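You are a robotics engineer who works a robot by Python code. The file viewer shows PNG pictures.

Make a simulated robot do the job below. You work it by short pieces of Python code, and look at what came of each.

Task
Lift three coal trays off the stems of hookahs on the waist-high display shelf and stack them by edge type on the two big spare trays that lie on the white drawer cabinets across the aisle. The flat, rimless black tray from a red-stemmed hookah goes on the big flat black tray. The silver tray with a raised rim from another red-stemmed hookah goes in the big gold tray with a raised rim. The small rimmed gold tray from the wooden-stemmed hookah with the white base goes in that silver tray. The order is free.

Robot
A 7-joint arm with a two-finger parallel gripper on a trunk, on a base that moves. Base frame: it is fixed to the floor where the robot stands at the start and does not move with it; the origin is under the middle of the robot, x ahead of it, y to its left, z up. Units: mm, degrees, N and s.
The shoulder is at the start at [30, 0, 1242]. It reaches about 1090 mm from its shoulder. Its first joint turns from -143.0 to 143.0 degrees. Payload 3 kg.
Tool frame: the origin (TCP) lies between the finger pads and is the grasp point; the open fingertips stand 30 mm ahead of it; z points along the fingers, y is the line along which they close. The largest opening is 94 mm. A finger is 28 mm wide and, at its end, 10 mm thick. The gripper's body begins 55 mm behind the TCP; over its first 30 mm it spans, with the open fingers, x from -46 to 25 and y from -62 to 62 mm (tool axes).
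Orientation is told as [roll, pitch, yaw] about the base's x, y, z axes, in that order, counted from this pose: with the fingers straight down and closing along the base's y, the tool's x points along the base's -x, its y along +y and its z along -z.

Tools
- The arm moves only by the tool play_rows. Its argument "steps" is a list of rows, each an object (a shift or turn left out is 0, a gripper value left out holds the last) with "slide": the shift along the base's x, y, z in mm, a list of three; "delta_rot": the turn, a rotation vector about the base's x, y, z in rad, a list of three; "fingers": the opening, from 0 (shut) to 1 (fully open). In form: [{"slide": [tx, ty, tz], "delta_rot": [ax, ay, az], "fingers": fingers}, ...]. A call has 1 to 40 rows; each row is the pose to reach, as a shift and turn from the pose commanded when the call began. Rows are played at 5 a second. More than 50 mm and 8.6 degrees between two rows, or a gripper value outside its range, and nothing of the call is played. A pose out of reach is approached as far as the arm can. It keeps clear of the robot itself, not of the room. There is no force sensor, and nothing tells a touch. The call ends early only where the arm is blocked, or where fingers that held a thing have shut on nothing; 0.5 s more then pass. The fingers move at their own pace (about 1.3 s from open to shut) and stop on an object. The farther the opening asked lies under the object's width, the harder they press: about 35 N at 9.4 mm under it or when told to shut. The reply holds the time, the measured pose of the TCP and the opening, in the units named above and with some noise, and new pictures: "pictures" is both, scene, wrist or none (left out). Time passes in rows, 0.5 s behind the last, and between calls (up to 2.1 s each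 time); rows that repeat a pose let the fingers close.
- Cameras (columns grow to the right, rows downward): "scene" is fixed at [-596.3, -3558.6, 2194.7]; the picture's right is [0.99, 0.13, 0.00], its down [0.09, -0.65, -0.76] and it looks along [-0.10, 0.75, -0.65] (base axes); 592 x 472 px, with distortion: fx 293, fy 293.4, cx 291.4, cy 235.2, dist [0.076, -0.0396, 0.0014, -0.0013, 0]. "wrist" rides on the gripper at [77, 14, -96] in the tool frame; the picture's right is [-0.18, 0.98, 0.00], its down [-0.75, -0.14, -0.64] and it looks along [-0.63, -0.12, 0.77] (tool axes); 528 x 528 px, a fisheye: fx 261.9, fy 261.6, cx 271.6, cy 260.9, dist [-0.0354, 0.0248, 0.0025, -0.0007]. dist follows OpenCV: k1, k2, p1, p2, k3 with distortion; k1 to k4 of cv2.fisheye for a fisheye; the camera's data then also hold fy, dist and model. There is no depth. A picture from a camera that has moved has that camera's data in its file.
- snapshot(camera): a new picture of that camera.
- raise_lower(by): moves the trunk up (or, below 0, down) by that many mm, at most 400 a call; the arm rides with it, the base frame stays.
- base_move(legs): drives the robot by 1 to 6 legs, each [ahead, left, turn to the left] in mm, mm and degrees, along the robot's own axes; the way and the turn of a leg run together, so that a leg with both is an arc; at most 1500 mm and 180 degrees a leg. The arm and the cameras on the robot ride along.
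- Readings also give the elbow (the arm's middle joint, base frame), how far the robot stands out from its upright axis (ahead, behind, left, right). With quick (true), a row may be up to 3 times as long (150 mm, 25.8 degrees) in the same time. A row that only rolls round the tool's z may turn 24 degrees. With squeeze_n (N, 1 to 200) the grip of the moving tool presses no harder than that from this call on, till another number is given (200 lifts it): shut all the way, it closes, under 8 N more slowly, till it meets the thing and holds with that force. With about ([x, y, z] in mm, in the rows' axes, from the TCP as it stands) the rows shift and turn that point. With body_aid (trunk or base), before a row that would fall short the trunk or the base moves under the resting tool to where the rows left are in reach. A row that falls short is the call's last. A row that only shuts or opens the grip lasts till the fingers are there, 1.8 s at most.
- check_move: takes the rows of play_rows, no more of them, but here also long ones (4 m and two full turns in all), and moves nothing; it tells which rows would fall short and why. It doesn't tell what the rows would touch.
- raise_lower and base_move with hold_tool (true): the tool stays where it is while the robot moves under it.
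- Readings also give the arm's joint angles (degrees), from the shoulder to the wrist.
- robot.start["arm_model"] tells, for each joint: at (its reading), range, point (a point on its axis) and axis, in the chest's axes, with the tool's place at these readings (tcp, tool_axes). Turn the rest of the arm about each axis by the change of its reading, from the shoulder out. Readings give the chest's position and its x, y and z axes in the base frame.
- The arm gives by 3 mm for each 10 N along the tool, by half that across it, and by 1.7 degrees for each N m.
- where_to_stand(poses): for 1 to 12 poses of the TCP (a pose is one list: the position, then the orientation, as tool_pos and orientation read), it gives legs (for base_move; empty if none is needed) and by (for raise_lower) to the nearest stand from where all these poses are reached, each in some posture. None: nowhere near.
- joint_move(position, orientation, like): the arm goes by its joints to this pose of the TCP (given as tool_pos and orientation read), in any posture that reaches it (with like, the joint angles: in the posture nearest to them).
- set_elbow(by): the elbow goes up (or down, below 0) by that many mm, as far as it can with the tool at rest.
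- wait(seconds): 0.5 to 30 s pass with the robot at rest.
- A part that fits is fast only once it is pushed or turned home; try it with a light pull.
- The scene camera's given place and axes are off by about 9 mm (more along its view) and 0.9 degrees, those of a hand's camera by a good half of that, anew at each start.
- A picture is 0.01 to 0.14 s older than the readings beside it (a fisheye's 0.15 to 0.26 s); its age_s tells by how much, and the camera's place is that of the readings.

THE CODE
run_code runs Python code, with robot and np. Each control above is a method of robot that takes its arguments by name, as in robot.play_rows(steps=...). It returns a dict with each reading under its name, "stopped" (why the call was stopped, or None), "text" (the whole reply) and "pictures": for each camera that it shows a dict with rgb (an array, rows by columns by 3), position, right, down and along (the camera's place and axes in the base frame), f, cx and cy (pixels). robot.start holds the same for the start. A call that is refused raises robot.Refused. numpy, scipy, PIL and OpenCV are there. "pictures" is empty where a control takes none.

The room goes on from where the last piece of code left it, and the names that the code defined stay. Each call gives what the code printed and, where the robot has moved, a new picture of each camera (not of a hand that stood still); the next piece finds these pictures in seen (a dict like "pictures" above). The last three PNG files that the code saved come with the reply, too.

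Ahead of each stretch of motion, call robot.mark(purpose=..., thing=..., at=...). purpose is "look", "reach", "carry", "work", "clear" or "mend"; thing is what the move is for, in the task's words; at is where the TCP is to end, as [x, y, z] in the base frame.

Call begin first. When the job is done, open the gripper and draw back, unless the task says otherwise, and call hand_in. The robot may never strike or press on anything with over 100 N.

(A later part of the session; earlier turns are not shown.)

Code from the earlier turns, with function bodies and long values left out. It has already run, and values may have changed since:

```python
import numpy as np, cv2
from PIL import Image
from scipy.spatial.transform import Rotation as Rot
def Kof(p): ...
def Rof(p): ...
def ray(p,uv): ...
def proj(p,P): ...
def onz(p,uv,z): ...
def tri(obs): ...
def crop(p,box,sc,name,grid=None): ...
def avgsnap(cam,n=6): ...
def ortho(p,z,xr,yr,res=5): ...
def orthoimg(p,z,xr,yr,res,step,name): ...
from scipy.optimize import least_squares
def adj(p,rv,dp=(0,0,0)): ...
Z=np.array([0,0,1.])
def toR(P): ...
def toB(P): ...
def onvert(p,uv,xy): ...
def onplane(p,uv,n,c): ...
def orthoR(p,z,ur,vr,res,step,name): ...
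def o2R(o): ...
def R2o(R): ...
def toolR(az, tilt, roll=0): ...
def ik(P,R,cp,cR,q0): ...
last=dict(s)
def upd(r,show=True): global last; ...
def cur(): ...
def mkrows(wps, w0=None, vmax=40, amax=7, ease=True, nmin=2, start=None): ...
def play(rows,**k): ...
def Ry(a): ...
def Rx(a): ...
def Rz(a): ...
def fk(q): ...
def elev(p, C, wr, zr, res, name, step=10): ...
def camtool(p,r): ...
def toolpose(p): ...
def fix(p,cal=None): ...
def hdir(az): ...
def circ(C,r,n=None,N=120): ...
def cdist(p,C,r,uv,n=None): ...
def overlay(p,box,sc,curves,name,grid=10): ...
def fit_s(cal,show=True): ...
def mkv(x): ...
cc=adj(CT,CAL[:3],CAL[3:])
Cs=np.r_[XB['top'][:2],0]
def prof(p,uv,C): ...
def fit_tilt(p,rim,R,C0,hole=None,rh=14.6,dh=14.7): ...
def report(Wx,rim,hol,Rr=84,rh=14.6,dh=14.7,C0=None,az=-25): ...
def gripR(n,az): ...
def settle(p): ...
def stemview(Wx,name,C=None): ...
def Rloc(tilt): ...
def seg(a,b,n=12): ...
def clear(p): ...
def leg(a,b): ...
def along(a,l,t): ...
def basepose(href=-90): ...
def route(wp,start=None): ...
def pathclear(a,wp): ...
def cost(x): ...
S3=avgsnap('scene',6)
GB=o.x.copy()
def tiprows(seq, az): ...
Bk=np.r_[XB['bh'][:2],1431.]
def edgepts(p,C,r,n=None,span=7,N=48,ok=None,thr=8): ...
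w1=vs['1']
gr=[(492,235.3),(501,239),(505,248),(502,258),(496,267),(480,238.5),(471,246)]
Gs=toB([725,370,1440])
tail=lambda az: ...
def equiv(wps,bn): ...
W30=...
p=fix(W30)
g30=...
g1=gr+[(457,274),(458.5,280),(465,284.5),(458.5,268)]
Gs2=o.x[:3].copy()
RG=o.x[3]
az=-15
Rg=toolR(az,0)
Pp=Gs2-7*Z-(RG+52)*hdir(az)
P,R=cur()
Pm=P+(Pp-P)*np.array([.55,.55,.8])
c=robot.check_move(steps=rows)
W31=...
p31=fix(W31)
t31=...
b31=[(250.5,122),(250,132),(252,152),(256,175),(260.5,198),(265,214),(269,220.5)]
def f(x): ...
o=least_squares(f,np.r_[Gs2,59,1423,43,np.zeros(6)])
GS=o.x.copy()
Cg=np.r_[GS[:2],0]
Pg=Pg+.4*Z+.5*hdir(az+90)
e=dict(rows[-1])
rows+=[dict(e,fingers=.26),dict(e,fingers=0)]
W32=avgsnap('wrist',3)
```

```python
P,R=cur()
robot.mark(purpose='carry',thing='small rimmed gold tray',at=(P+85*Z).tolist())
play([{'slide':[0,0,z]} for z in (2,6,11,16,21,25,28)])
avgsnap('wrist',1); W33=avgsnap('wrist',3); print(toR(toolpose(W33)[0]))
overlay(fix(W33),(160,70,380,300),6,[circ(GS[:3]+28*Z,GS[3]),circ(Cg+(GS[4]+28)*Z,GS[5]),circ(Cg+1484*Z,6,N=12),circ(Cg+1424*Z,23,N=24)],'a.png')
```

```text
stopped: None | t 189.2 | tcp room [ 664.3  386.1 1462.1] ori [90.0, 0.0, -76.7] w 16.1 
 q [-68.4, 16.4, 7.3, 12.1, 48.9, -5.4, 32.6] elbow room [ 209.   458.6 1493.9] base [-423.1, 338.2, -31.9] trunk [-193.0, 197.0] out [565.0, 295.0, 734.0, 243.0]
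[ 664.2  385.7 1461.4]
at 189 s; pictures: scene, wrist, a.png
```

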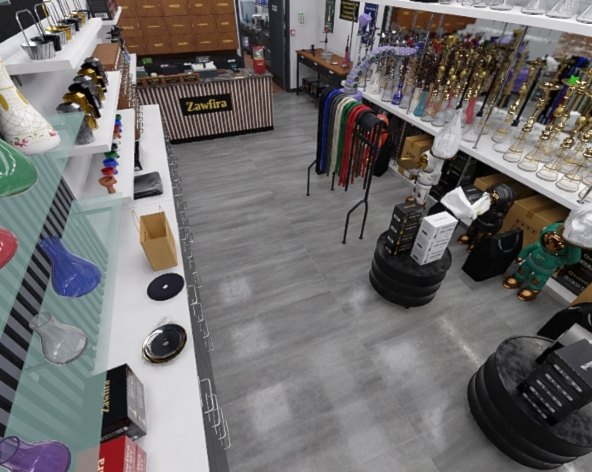

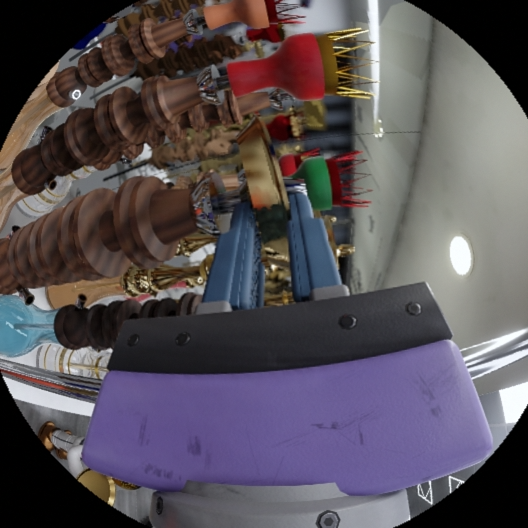

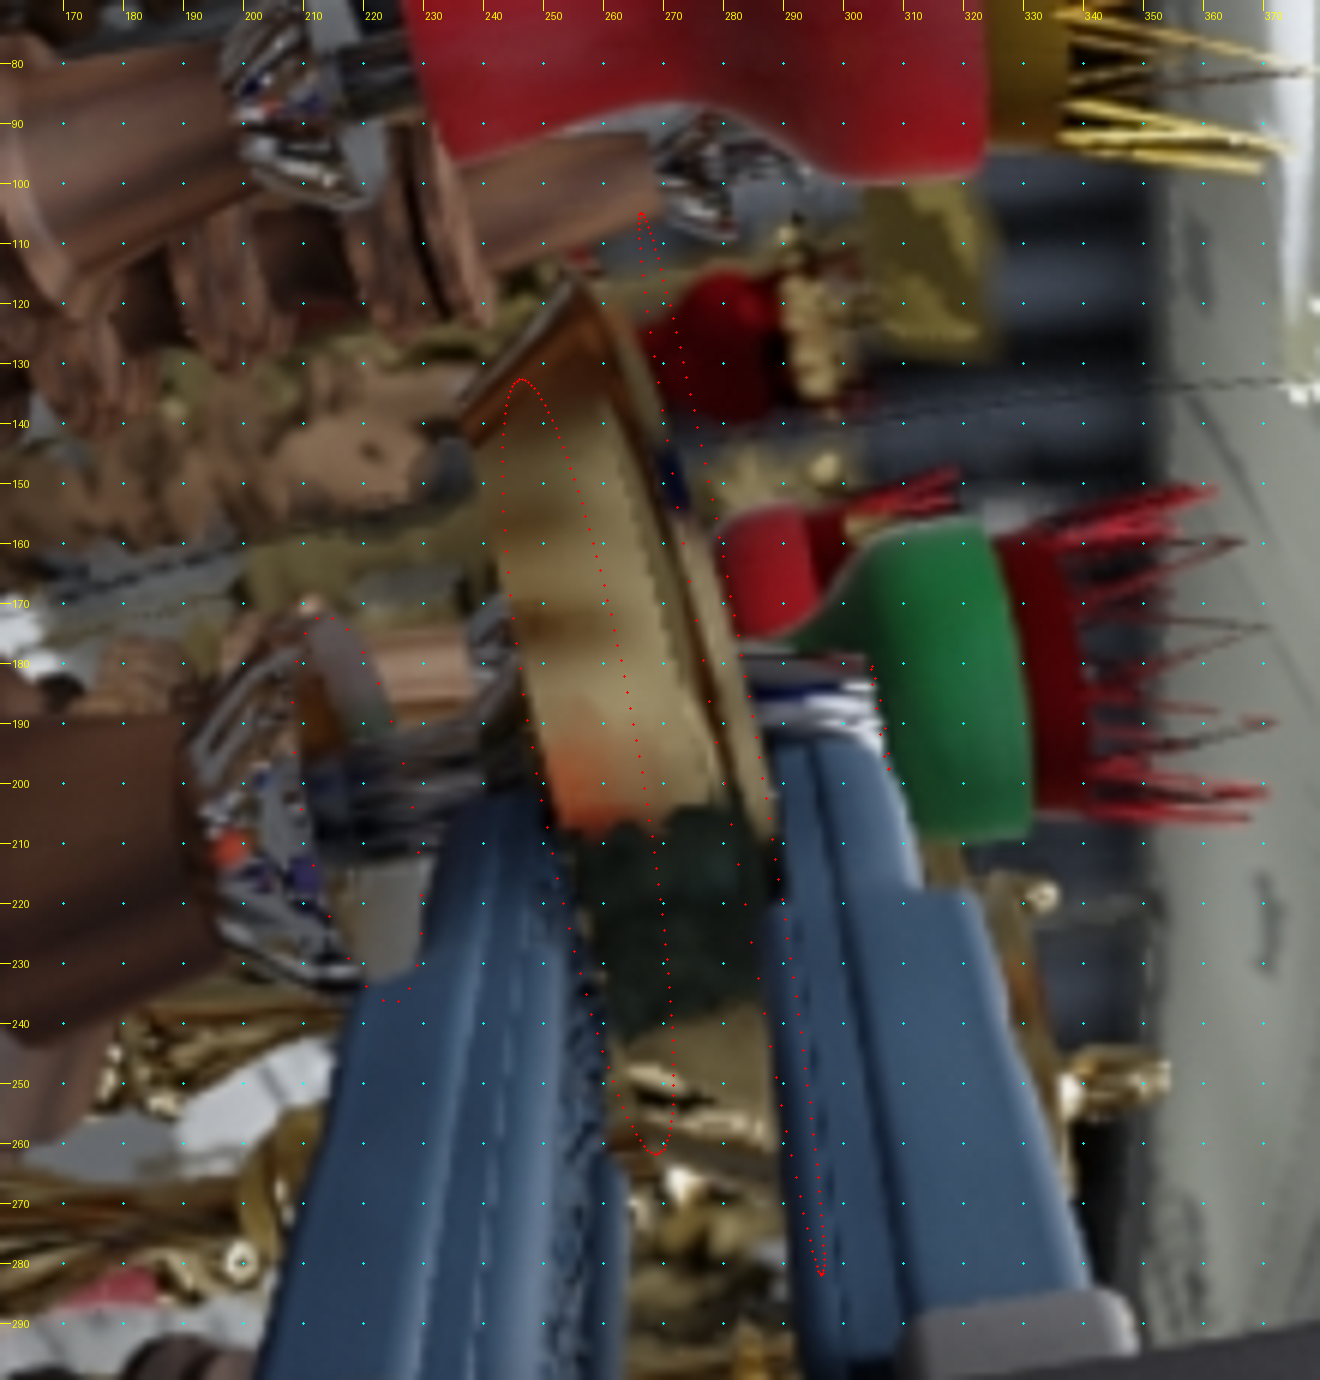

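```python
W34=avgsnap('wrist',3); print(W34['age_s'],toR(toolpose(W34)[0]))
overlay(fix(W34),(190,90,340,290),8,[circ(Cg+1484*Z,6,N=12),circ(Cg+1446.6*Z,13,N=24),circ(Cg+1424*Z,23,N=24)],'a.png')
print(onplane(cc,[(288.5,193.5),(286,193.7)],np.array([0,0,1.]),30))
```

```text
0.231 [ 664.2  385.7 1461.4]
[[14.  10.9 30. ]
 [14.1  9.6 30. ]]
at 189 s; pictures: a.png
```

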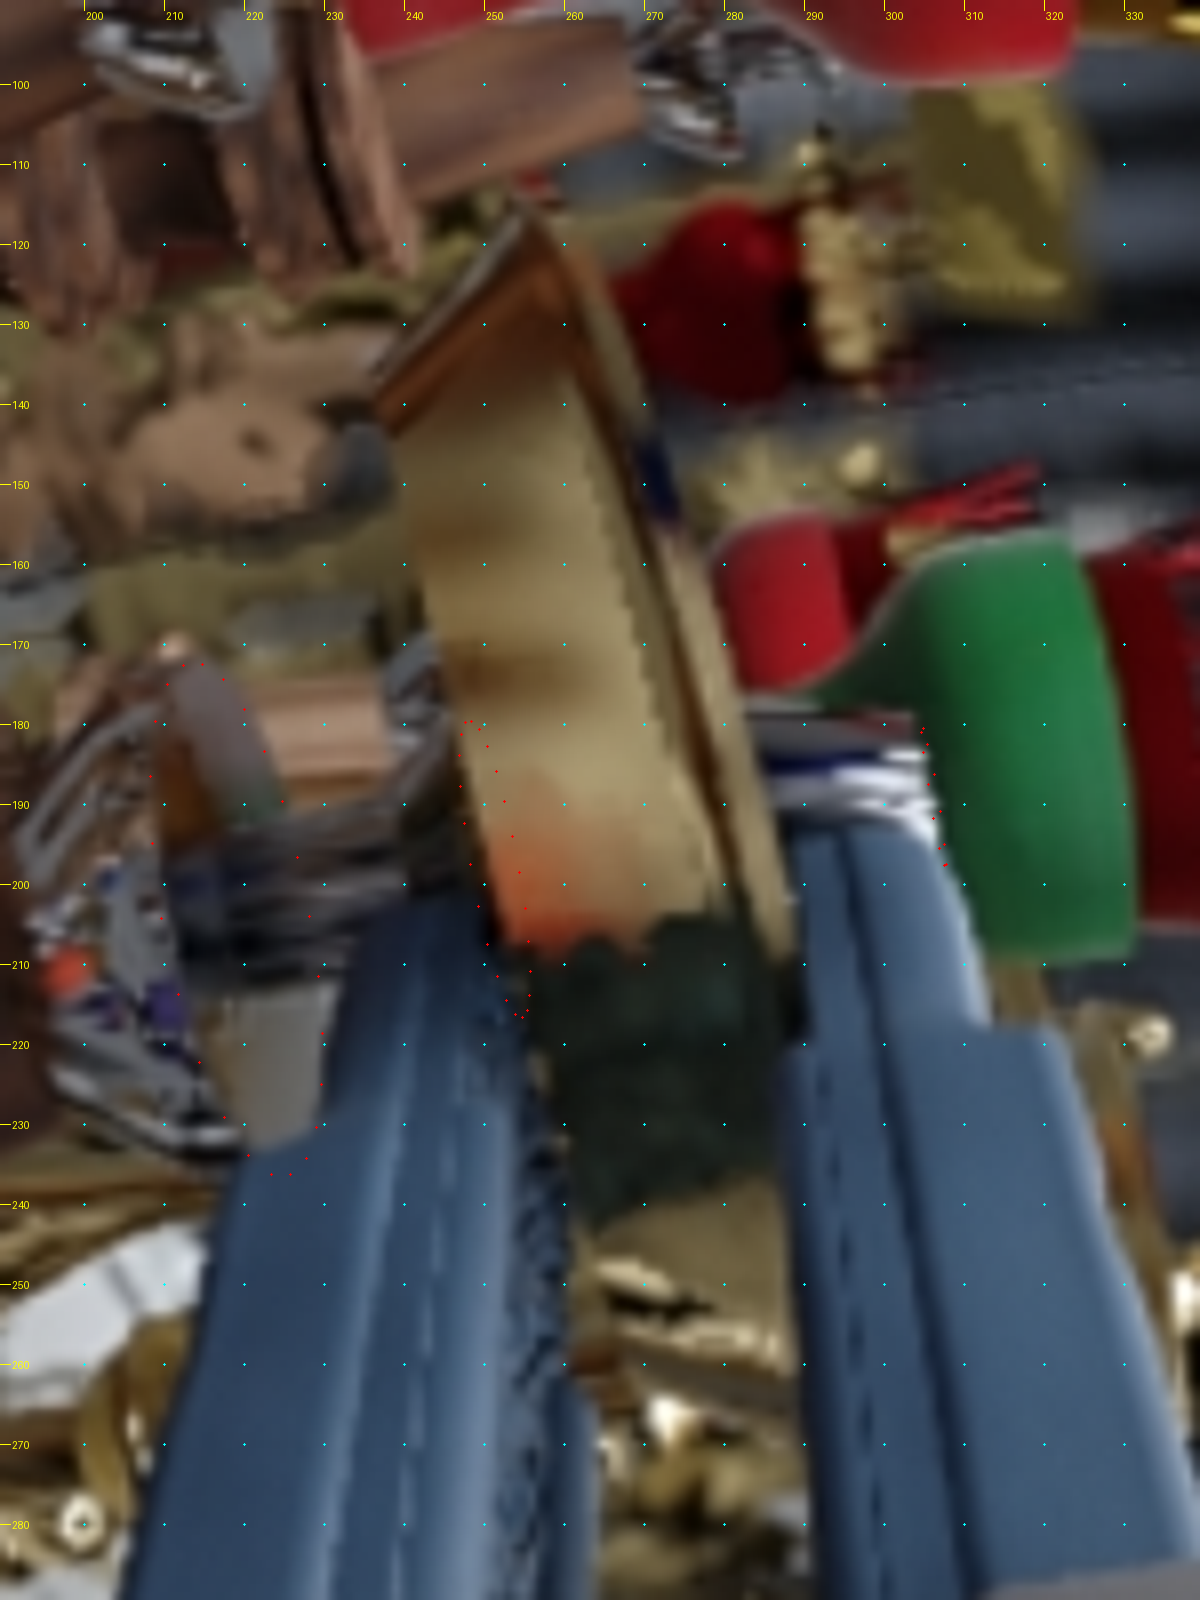

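```python
upd(robot.wait(seconds=.5)); W35=avgsnap('wrist',3); print(toR(toolpose(W35)[0]),np.abs(W35['rgb'].astype(int)-W34['rgb'])[110:270,230:300].mean())
overlay(fix(W35),(190,90,340,290),8,[circ(Cg+1484*Z,6,N=12),circ(Cg+1446.6*Z,13,N=24),circ(Cg+1424*Z,23,N=24)],'a.png')
```

```text
stopped: None | t 189.7 | tcp room [ 665.1  386.4 1463.7] ori [89.9, 0.4, -76.8] w 15.6 
 q [-68.4, 16.5, 7.2, 11.9, 50.9, -5.2, 31.1] elbow room [ 209.8  459.4 1494.2] base [-423.1, 338.2, -31.9] trunk [-193.0, 197.0] out [566.0, 295.0, 735.0, 243.0]
[ 664.3  386.7 1462.5] 21.896369047619046
at 190 s; pictures: scene, wrist, a.png
```

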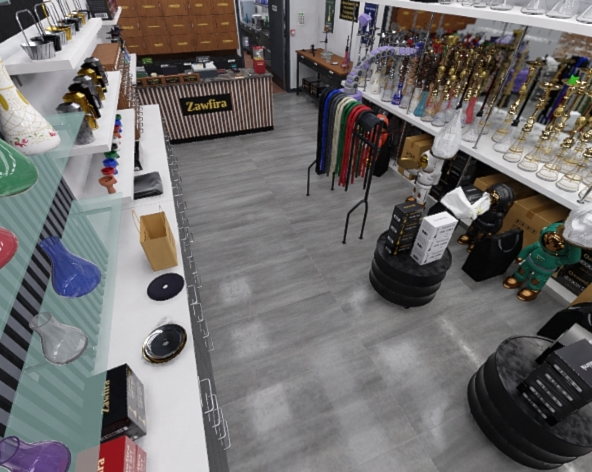

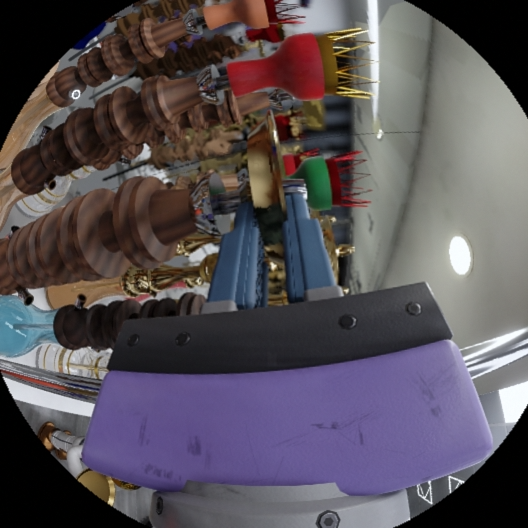

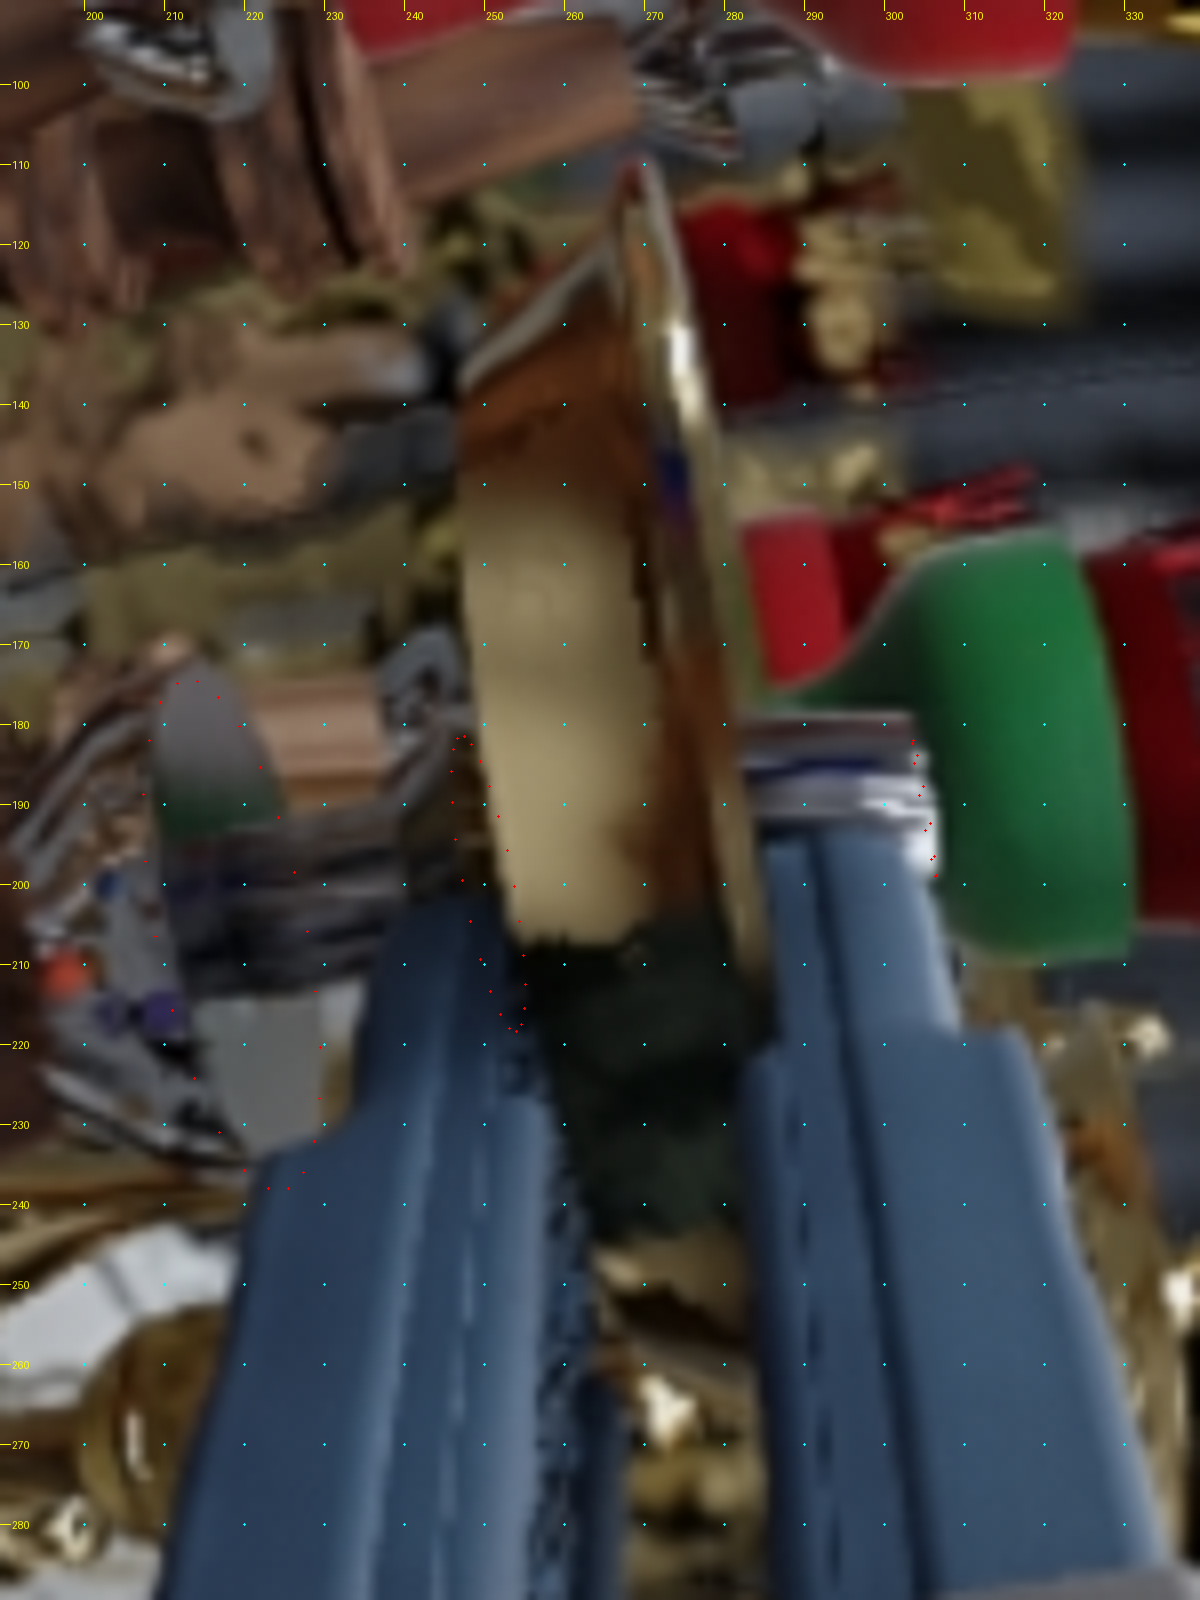

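```python
settle(W35); P,R=cur(); b=basepose(); bb=toB([b[0],b[1],0])
Pc=bb+1530*Z+530*hdir(b[2]); Rc=toolR(b[2],1)
up=[{'slide':[0,0,z]} for z in (3,9,17,26,36,46)]
st=(P+46*Z,R)
r2=mkrows([(P+57*Z-8*hdir(az),R,None),(P+63*Z-45*hdir(az-1),R,None),(P+66*Z-225*hdir(az-2),R,None),(bb+1530*Z+580*hdir(-9),toolR(-21,0),None),(bb+1530*Z+545*hdir(-32),toolR(-39,0),None),(Pc,Rc,None)],vmax=38,amax=5,start=st)
for r_ in r2: r_['slide'][2]+=46
rows=up+r2
c=robot.check_move(steps=rows); print(c['text'],len(rows))
dm=[]
for r_ in rows:
    Rn=Rot.from_rotvec(r_.get('delta_rot',[0,0,0])).as_matrix()@R; dm.append(round(np.linalg.norm(toR(P+r_['slide']+Rn@[0,0,62])[:2]-[600,304])-60-10))
print(dm)
robot.mark(purpose='carry',thing='small rimmed gold tray',at=toB([-2452,-1954,914]).tolist())
if c['text'].startswith('every') and min(dm)>20: play(rows)
legs=route([(-365,800,-66),(-1400,640,-105),(-1500,-720,-115),(-1700,-1954,-180)])
```

```text
every row is in reach 30
[71, 71, 71, 71, 71, 71, 67, 51, 34, 30, 39, 59, 85, 96, 111, 130, 138, 153, 175, 201, 230, 262, 300, 340, 379, 419, 458, 498, 528, 538]
stopped: None | t 196.8 | tcp room [  50.8   38.3 1529.3] ori [89.2, 0.0, -122.2] w 15.6 
 q [-3.0, -6.0, 15.7, 34.2, 22.2, -11.5, 41.0] elbow room [-239.6  371.6 1609.6] base [-423.1, 338.2, -31.9] trunk [-193.0, 197.0] out [559.0, 294.0, 269.0, 243.0]
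[-338.2, 1.4, -5.9] [124, 145, 143, 140, 140, 148, 165, 179, 182, 185, 192]
[79.8, -1064.8, -39.0] [192, 237, 206, 184, 189, 187, 175, 160, 217, 322, 443]
[1313.9, 371.6, -10.0] [443, 409, 374, 336, 296, 267, 274, 284, 296, 311, 329]
[878.0, 985.3, -65.0] [328, 266, 221, 273, 242, 177, 191, 276, 378, 430, 376]
at 197 s; pictures: scene, wrist
```

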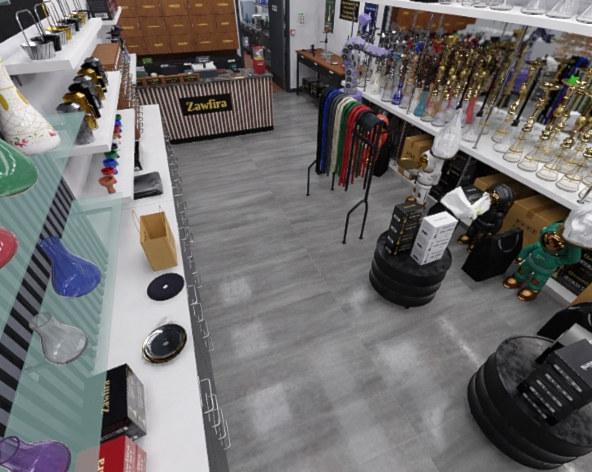

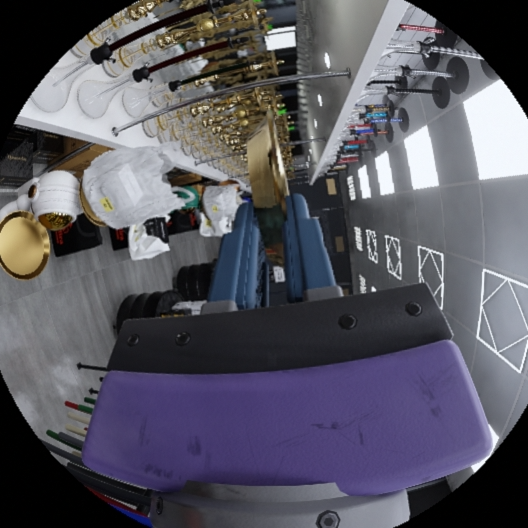

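```python
S10=avgsnap('scene',6); W36=avgsnap('wrist',3)
im=Image.new('RGB',(1680,900)); im.paste(crop(S3,(385,25,505,150),7,None),(0,0)); im.paste(crop(S10,(385,25,505,150),7,None),(840,0)); im.save('a.png')
overlay(fix(W36),(20,0,280,140),6,[np.array([Cs+z*Z for z in range(850,1490,30)]),np.array([np.r_[Bk[:2],z] for z in range(850,1490,30)])],'b.png',20)
```

```text
at 197 s; pictures: a.png, b.png
```

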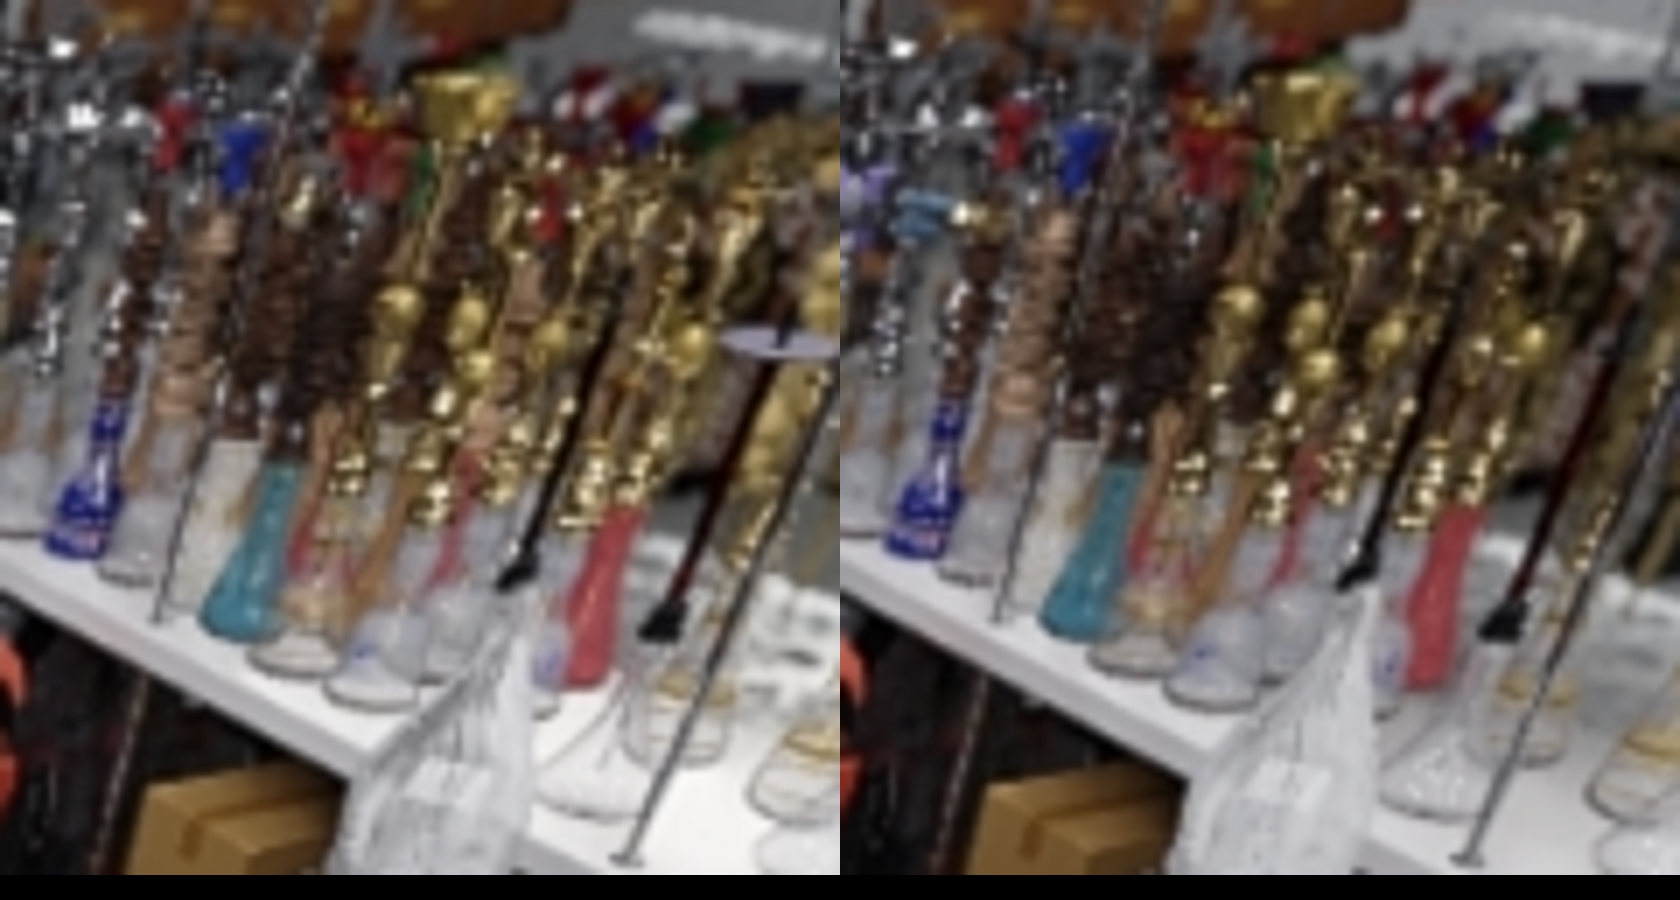

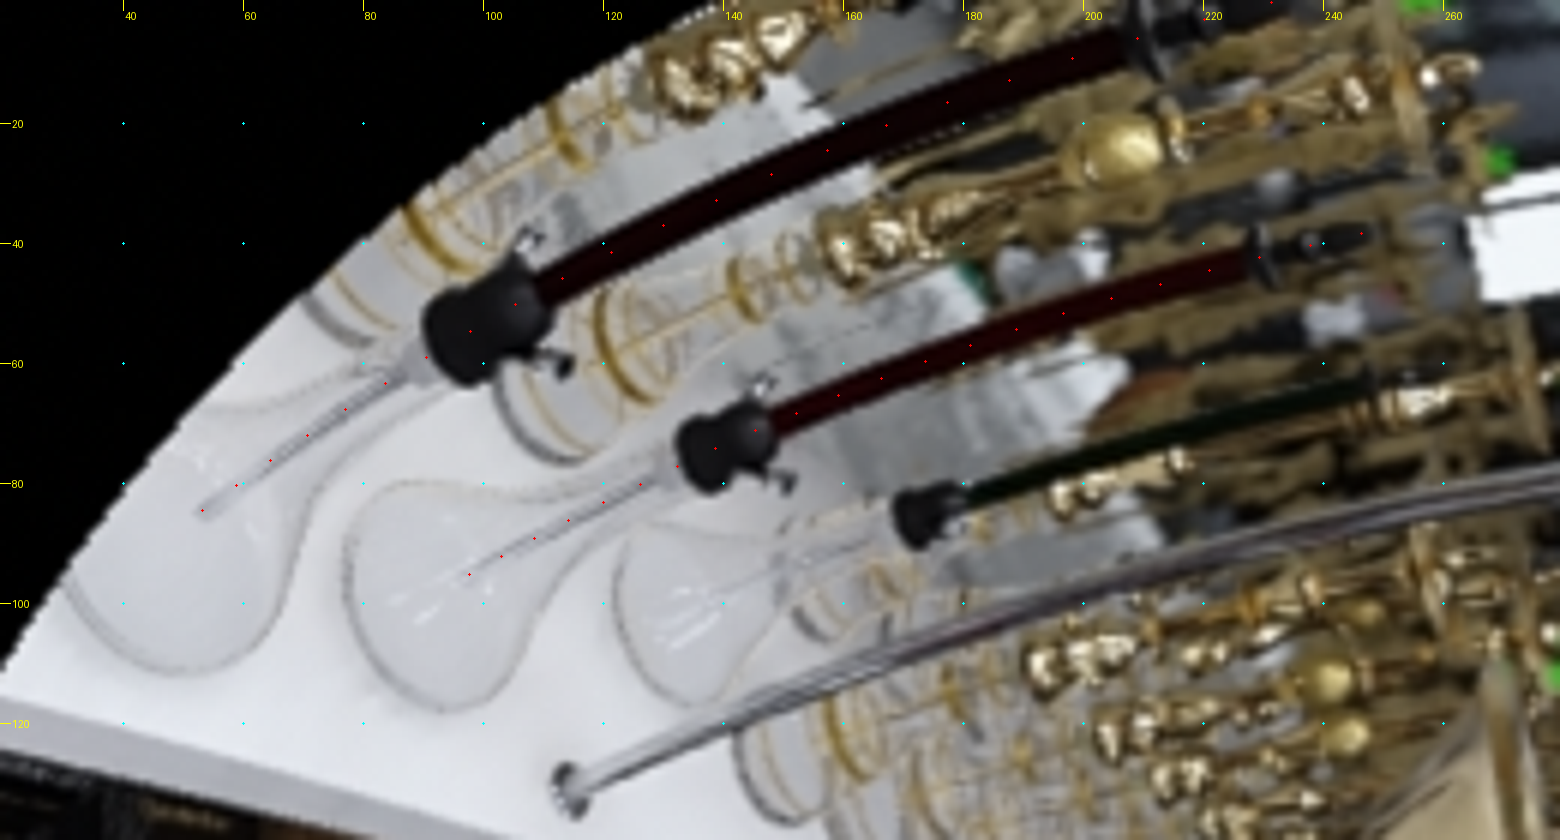

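```python
legs=route([(-365,800,-66),(-1400,640,-105),(-1480,-720,-117),(-1700,-1954,-180)])
upd(robot.base_move(legs=legs)); print(basepose(-180))
if last['stopped'] is None:
    upd(robot.raise_lower(by=-188))
    avgsnap('wrist',1); W37=avgsnap('wrist',3)
    overlay(fix(W37),(0,110,180,300),6,[circ(GB[:3],100),circ(GB[:3]+13.5*Z,84)],'a.png')
```

```text
[-338.2, 1.4, -5.9] [124, 145, 143, 140, 140, 148, 165, 179, 182, 185, 192]
[79.8, -1064.8, -39.0] [192, 237, 206, 184, 189, 187, 175, 160, 217, 322, 443]
[1300.7, 413.4, -12.0] [443, 406, 367, 325, 280, 247, 252, 260, 271, 286, 302]
[875.8, 986.1, -63.0] [302, 245, 208, 274, 231, 171, 190, 277, 378, 431, 375]
stopped: None | t 217.0 | tcp room [-2213.4 -1976.7  1530.6] ori [89.2, -0.3, 118.7] w 15.6 
 q [-2.9, -6.0, 15.5, 34.2, 22.3, -11.4, 41.0] elbow room [-1778.7 -1888.3  1613.1] base [-556.1, -2534.0, -150.6] trunk [-194.0, 196.0] out [559.0, 301.0, 264.0, 265.0]
[-1687.5 -1970.4  -178.8]
stopped: None | t 219.8 | tcp room [-2213.4 -1975.4  1342.6] ori [89.2, -0.3, 118.7] w 15.6 
 q [-3.0, -6.0, 15.4, 34.1, 22.5, -11.4, 41.0] elbow room [-1781.6 -1890.   1421.5] base [-556.0, -2534.0, -150.6] trunk [-6.0, 384.0] out [559.0, 301.0, 264.0, 265.0]
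at 220 s; pictures: scene, wrist, a.png
```

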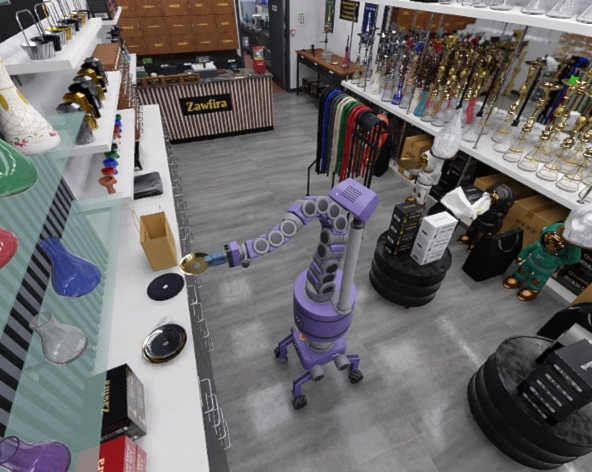

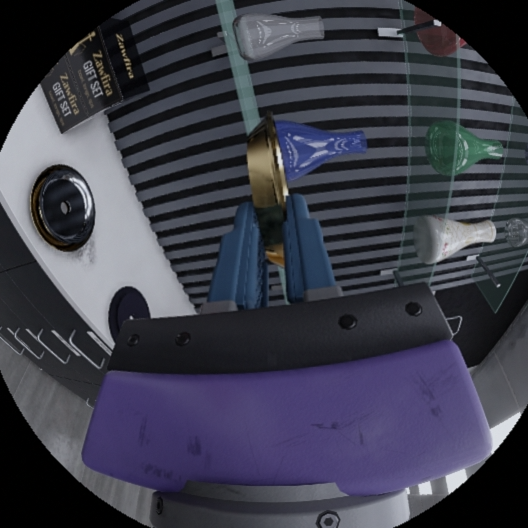

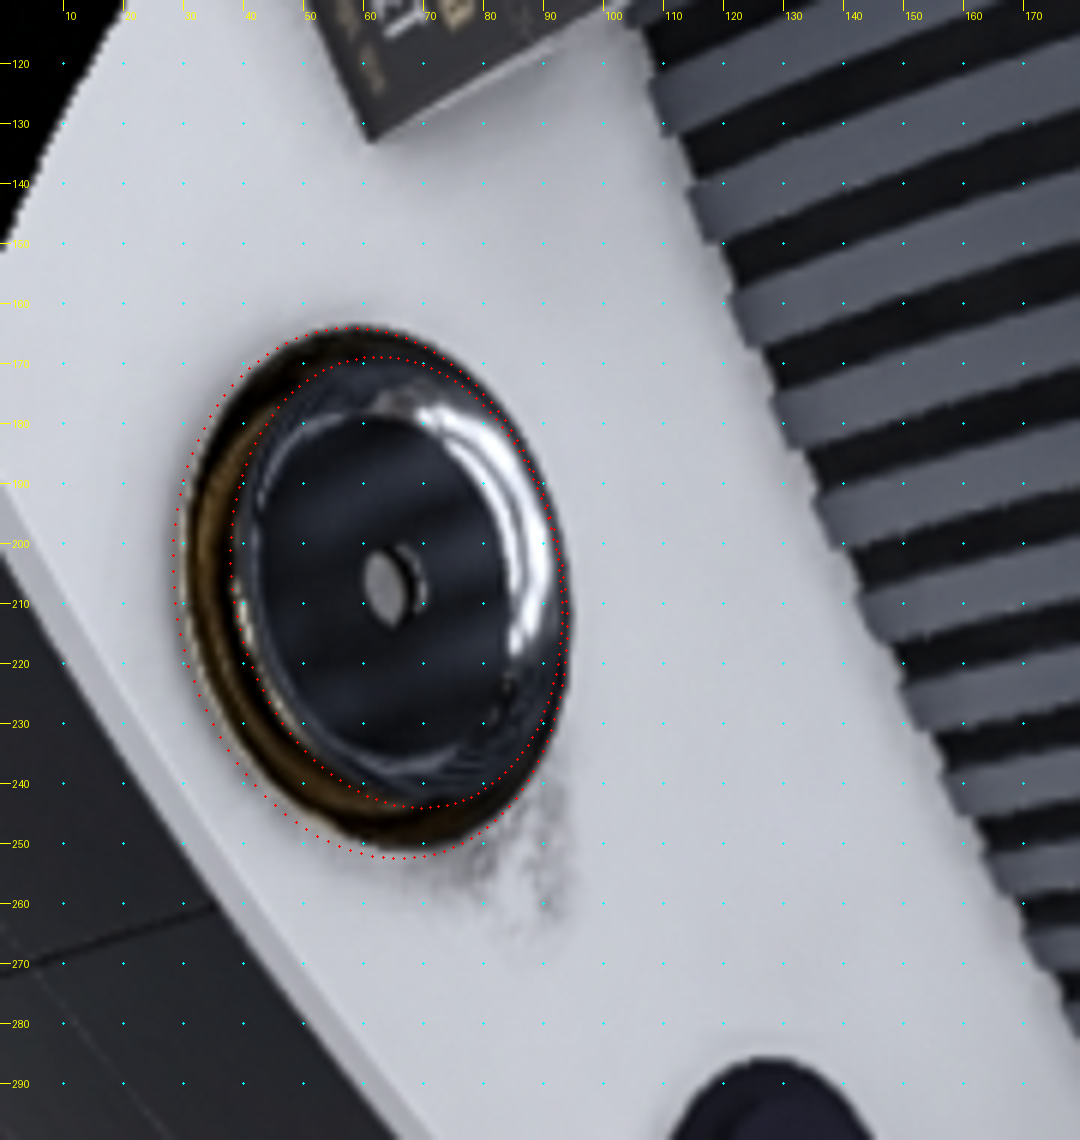

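```python
settle(W37); Sv=GB[:3]+13.5*Z
Rp=toolR(-180,8); Pp=np.r_[Sv[:2],965]-95*hdir(-180)
wps=[(toB([-2350,-1958,1120]),toolR(-180,6),None),(Pp,Rp,None)]
c=robot.check_move(steps=mkrows(wps+[(np.r_[Sv[:2],914]-61*hdir(-180),Rp,None),(np.r_[Sv[:2],937]-50*hdir(-180),toolR(-180,36),None),(np.r_[Sv[:2],937]-85*hdir(-180),toolR(-180,36),None),(np.r_[Sv[:2],1020]-190*hdir(-180),toolR(-180,36),None)],vmax=38)); print(c['text'])
if c['text'].startswith('every'):
    robot.mark(purpose='carry',thing='small rimmed gold tray',at=(np.r_[Sv[:2],914]-61*hdir(-180)).tolist())
    play(mkrows(wps,vmax=38)); avgsnap('wrist',1); W38=avgsnap('wrist',3); S11=avgsnap('scene',3)
    q=fix(W38); q['rgb']=(255*(q['rgb']/255.)**.7).astype(np.uint8)
    overlay(q,(120,50,320,310),6,[circ(GB[:3],100),circ(Sv,84)],'a.png'); crop(S11,(125,290,245,380),10,'b.png',10)
```

```text
every row is in reach
stopped: None | t 223.7 | tcp room [-2419.7 -1952.8   962.1] ori [82.2, -0.1, 118.1] w 15.6 
 q [-10.1, 15.0, 27.5, 28.7, -25.8, -20.0, 60.3] elbow room [-2064.8 -1865.4  1170.2] base [-555.9, -2534.0, -150.6] trunk [-6.0, 384.0] out [767.0, 300.0, 264.0, 265.0]
at 224 s; pictures: scene, wrist, a.png, b.png
```

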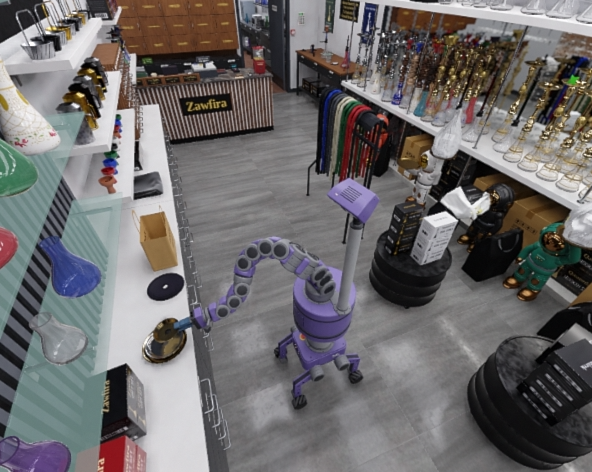

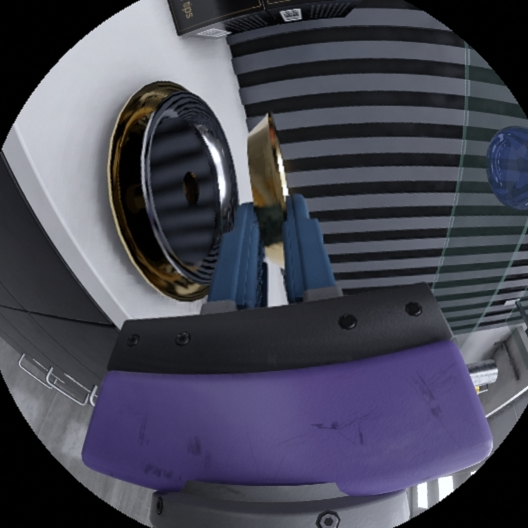

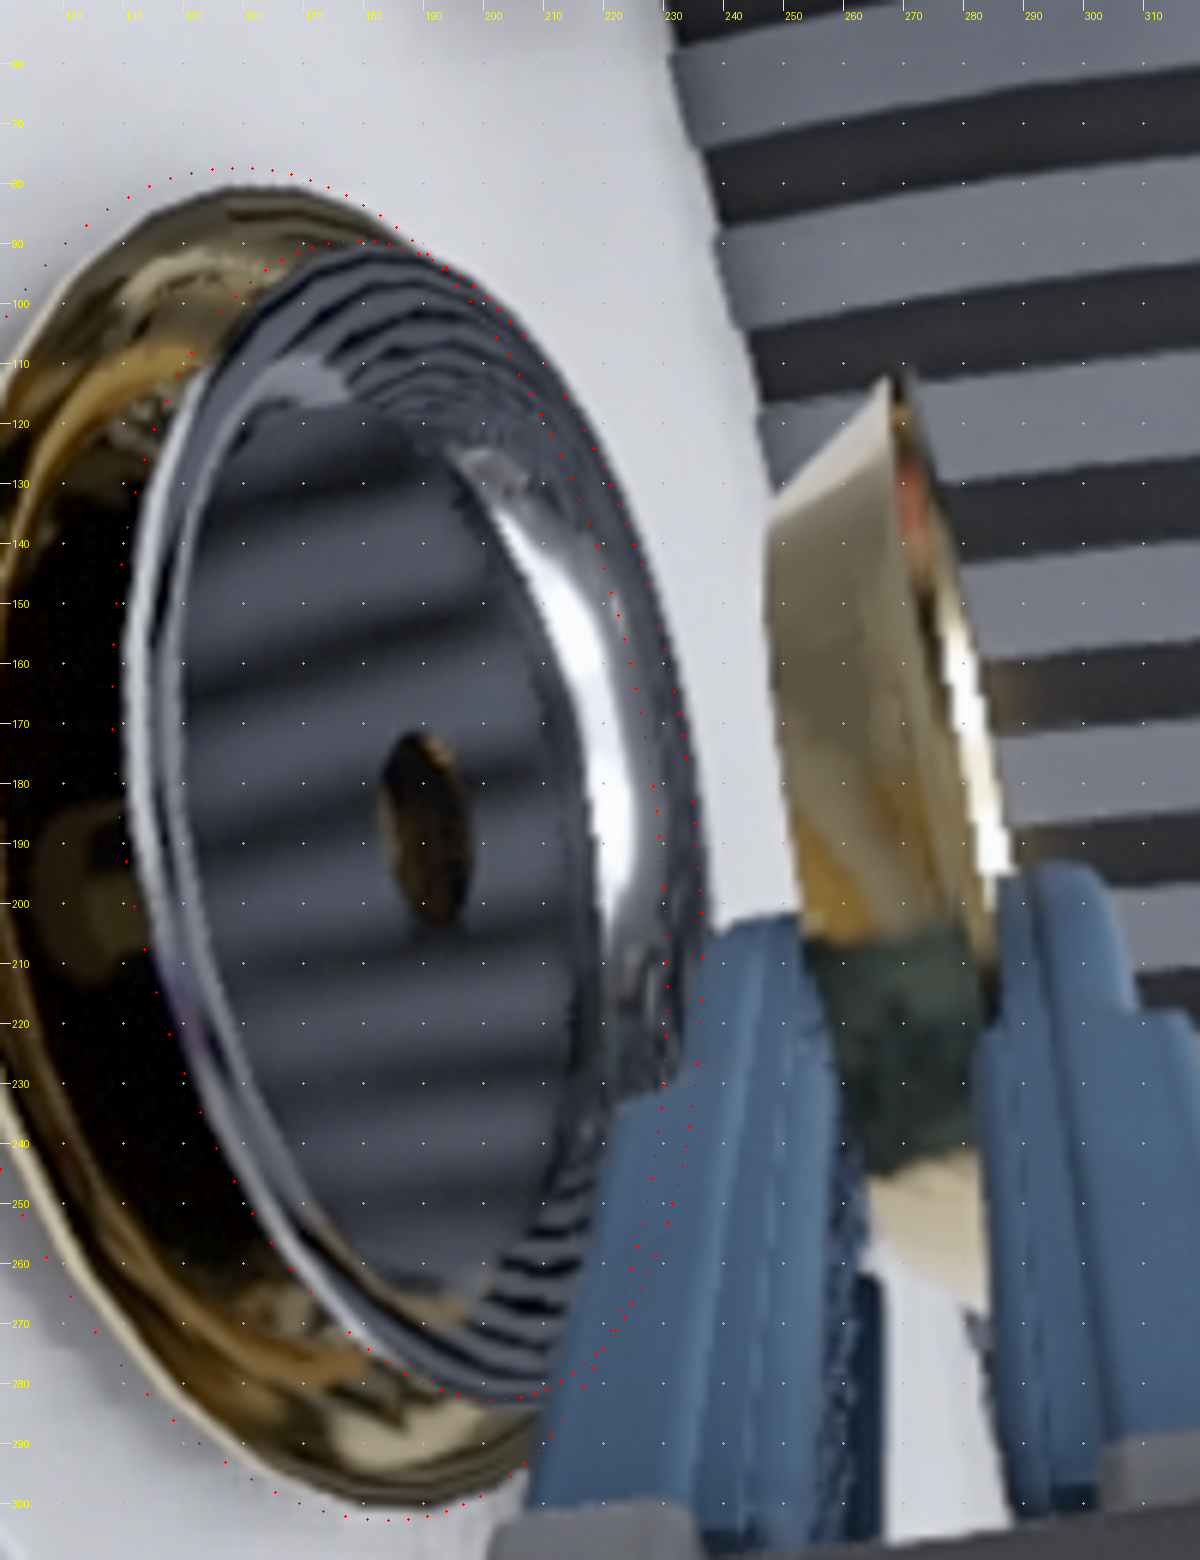

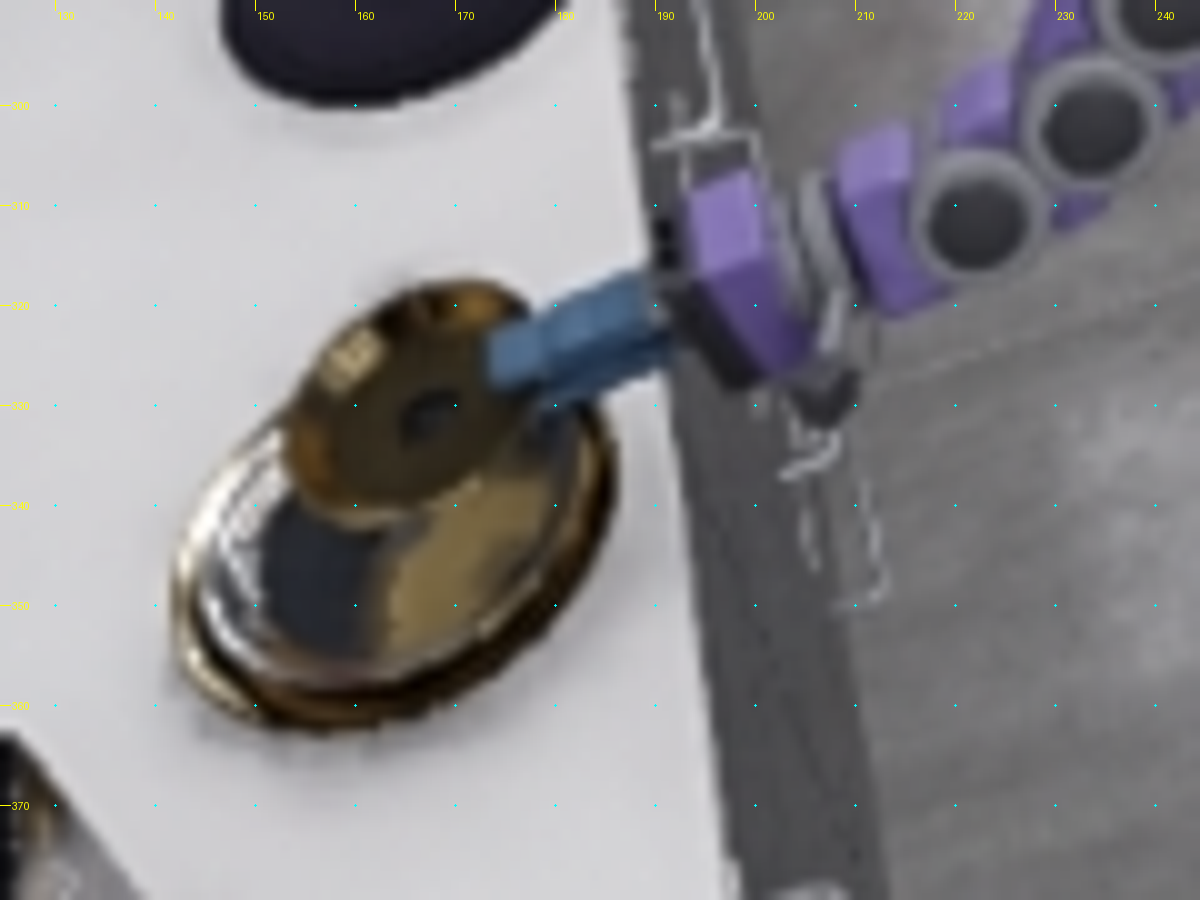

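```python
s38=[(182,90.5),(168,94),(156,104),(147,122),(141.5,146),(140,170),(143,198),(150,226),(162,253),(177,272),(193,282),(205,283.5),(196,95),(210,107),(221,126),(230,150),(236,178),(238,200)]
Ct,n=report(W38,s38,[(188.5,171),(193,204.5),(182.7,186),(198.3,189)],C0=Sv,az=-180); SV=Ct.copy()
t38=[(270.5,110),(275,128),(280,152),(284.5,175),(288,194),(273,142),(277,165),(281,188),(284,205)]
b38=[(248,134),(246.5,145),(247.5,165),(250,185),(253,205),(266,252),(271,259)]
def f(x):
    n=np.array([x[3],1,x[4]]); n/=np.linalg.norm(n); return np.r_[cdist(cc,x[:3],60,t38,n),cdist(cc,x[:3]-16.3*n,44.6,b38,n),(x[0]-0)/2,(x[2]-62)/2]
o=least_squares(f,[0,8,62,0,0],x_scale=[1,1,1,.01,.01]); print(o.x[:3],np.degrees(o.x[3:]),o.fun); hc=o.x[:3]-[0,16.3,0]
settle(W38); print(toR(cur()[0]))
off=Rp@hc; Pp=np.r_[SV[:2]-off[:2],SV[2]+27]-1*hdir(-180); print(toR(Pp))
if np.linalg.norm(SV-Sv)<8:
    robot.mark(purpose='carry',thing='small rimmed gold tray',at=Pp.tolist())
    P,R=cur(); Pm=P+(Pp-P)*np.array([.8,.8,.55])
    play(mkrows([(Pm,Rp,None),(Pp,Rp,None)],vmax=14))
    avgsnap('wrist',1); W39=avgsnap('wrist',3); print(toR(toolpose(W39)[0]))
    q=fix(W39); q['rgb']=(255*(q['rgb']/255.)**.7).astype(np.uint8)
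    overlay(q,(140,50,320,330),6,[circ(SV,84)],'a.png')
```

```text
C [-2513.4 -1953.3   890.8] tilt -0.6 0.1 hole [-2513.6 -1953.3   876.1] [-0.   0.1  0.8  0.2 -0.3 -0.1 -0.3  0.1  0.8  0.5 -0.3 -0.9 -0.2  0.3 -0.3 -0.3 -0.4 -0.5  0.2  1.2 -1.5  0.5]
[-0.7  8.8 64.1] [ 0.3 -0.3] [ 0.1 -0.1 -0.3 -0.3 -0.2  0.2  0.1  0.1  0.2 -0.5 -0.5 -0.3 -0.1  0.5  0.2 -0.9 -0.4  1. ]
[-2418.1 -1951.7   962.7]
[-2450.  -1954.    917.8]
stopped: None | t 225.6 | tcp room [-2451.5 -1955.1   918.9] ori [81.9, -0.1, 118.3] w 15.6 
 q [-16.5, 18.1, 27.7, 25.3, -27.7, -19.4, 69.3] elbow room [-2096.2 -1893.6  1136.3] base [-556.0, -2534.0, -150.6] trunk [-6.0, 384.0] out [799.0, 300.0, 264.0, 265.0]
[-2450.2 -1956.8   918.2]
at 226 s; pictures: scene, wrist, a.png
```

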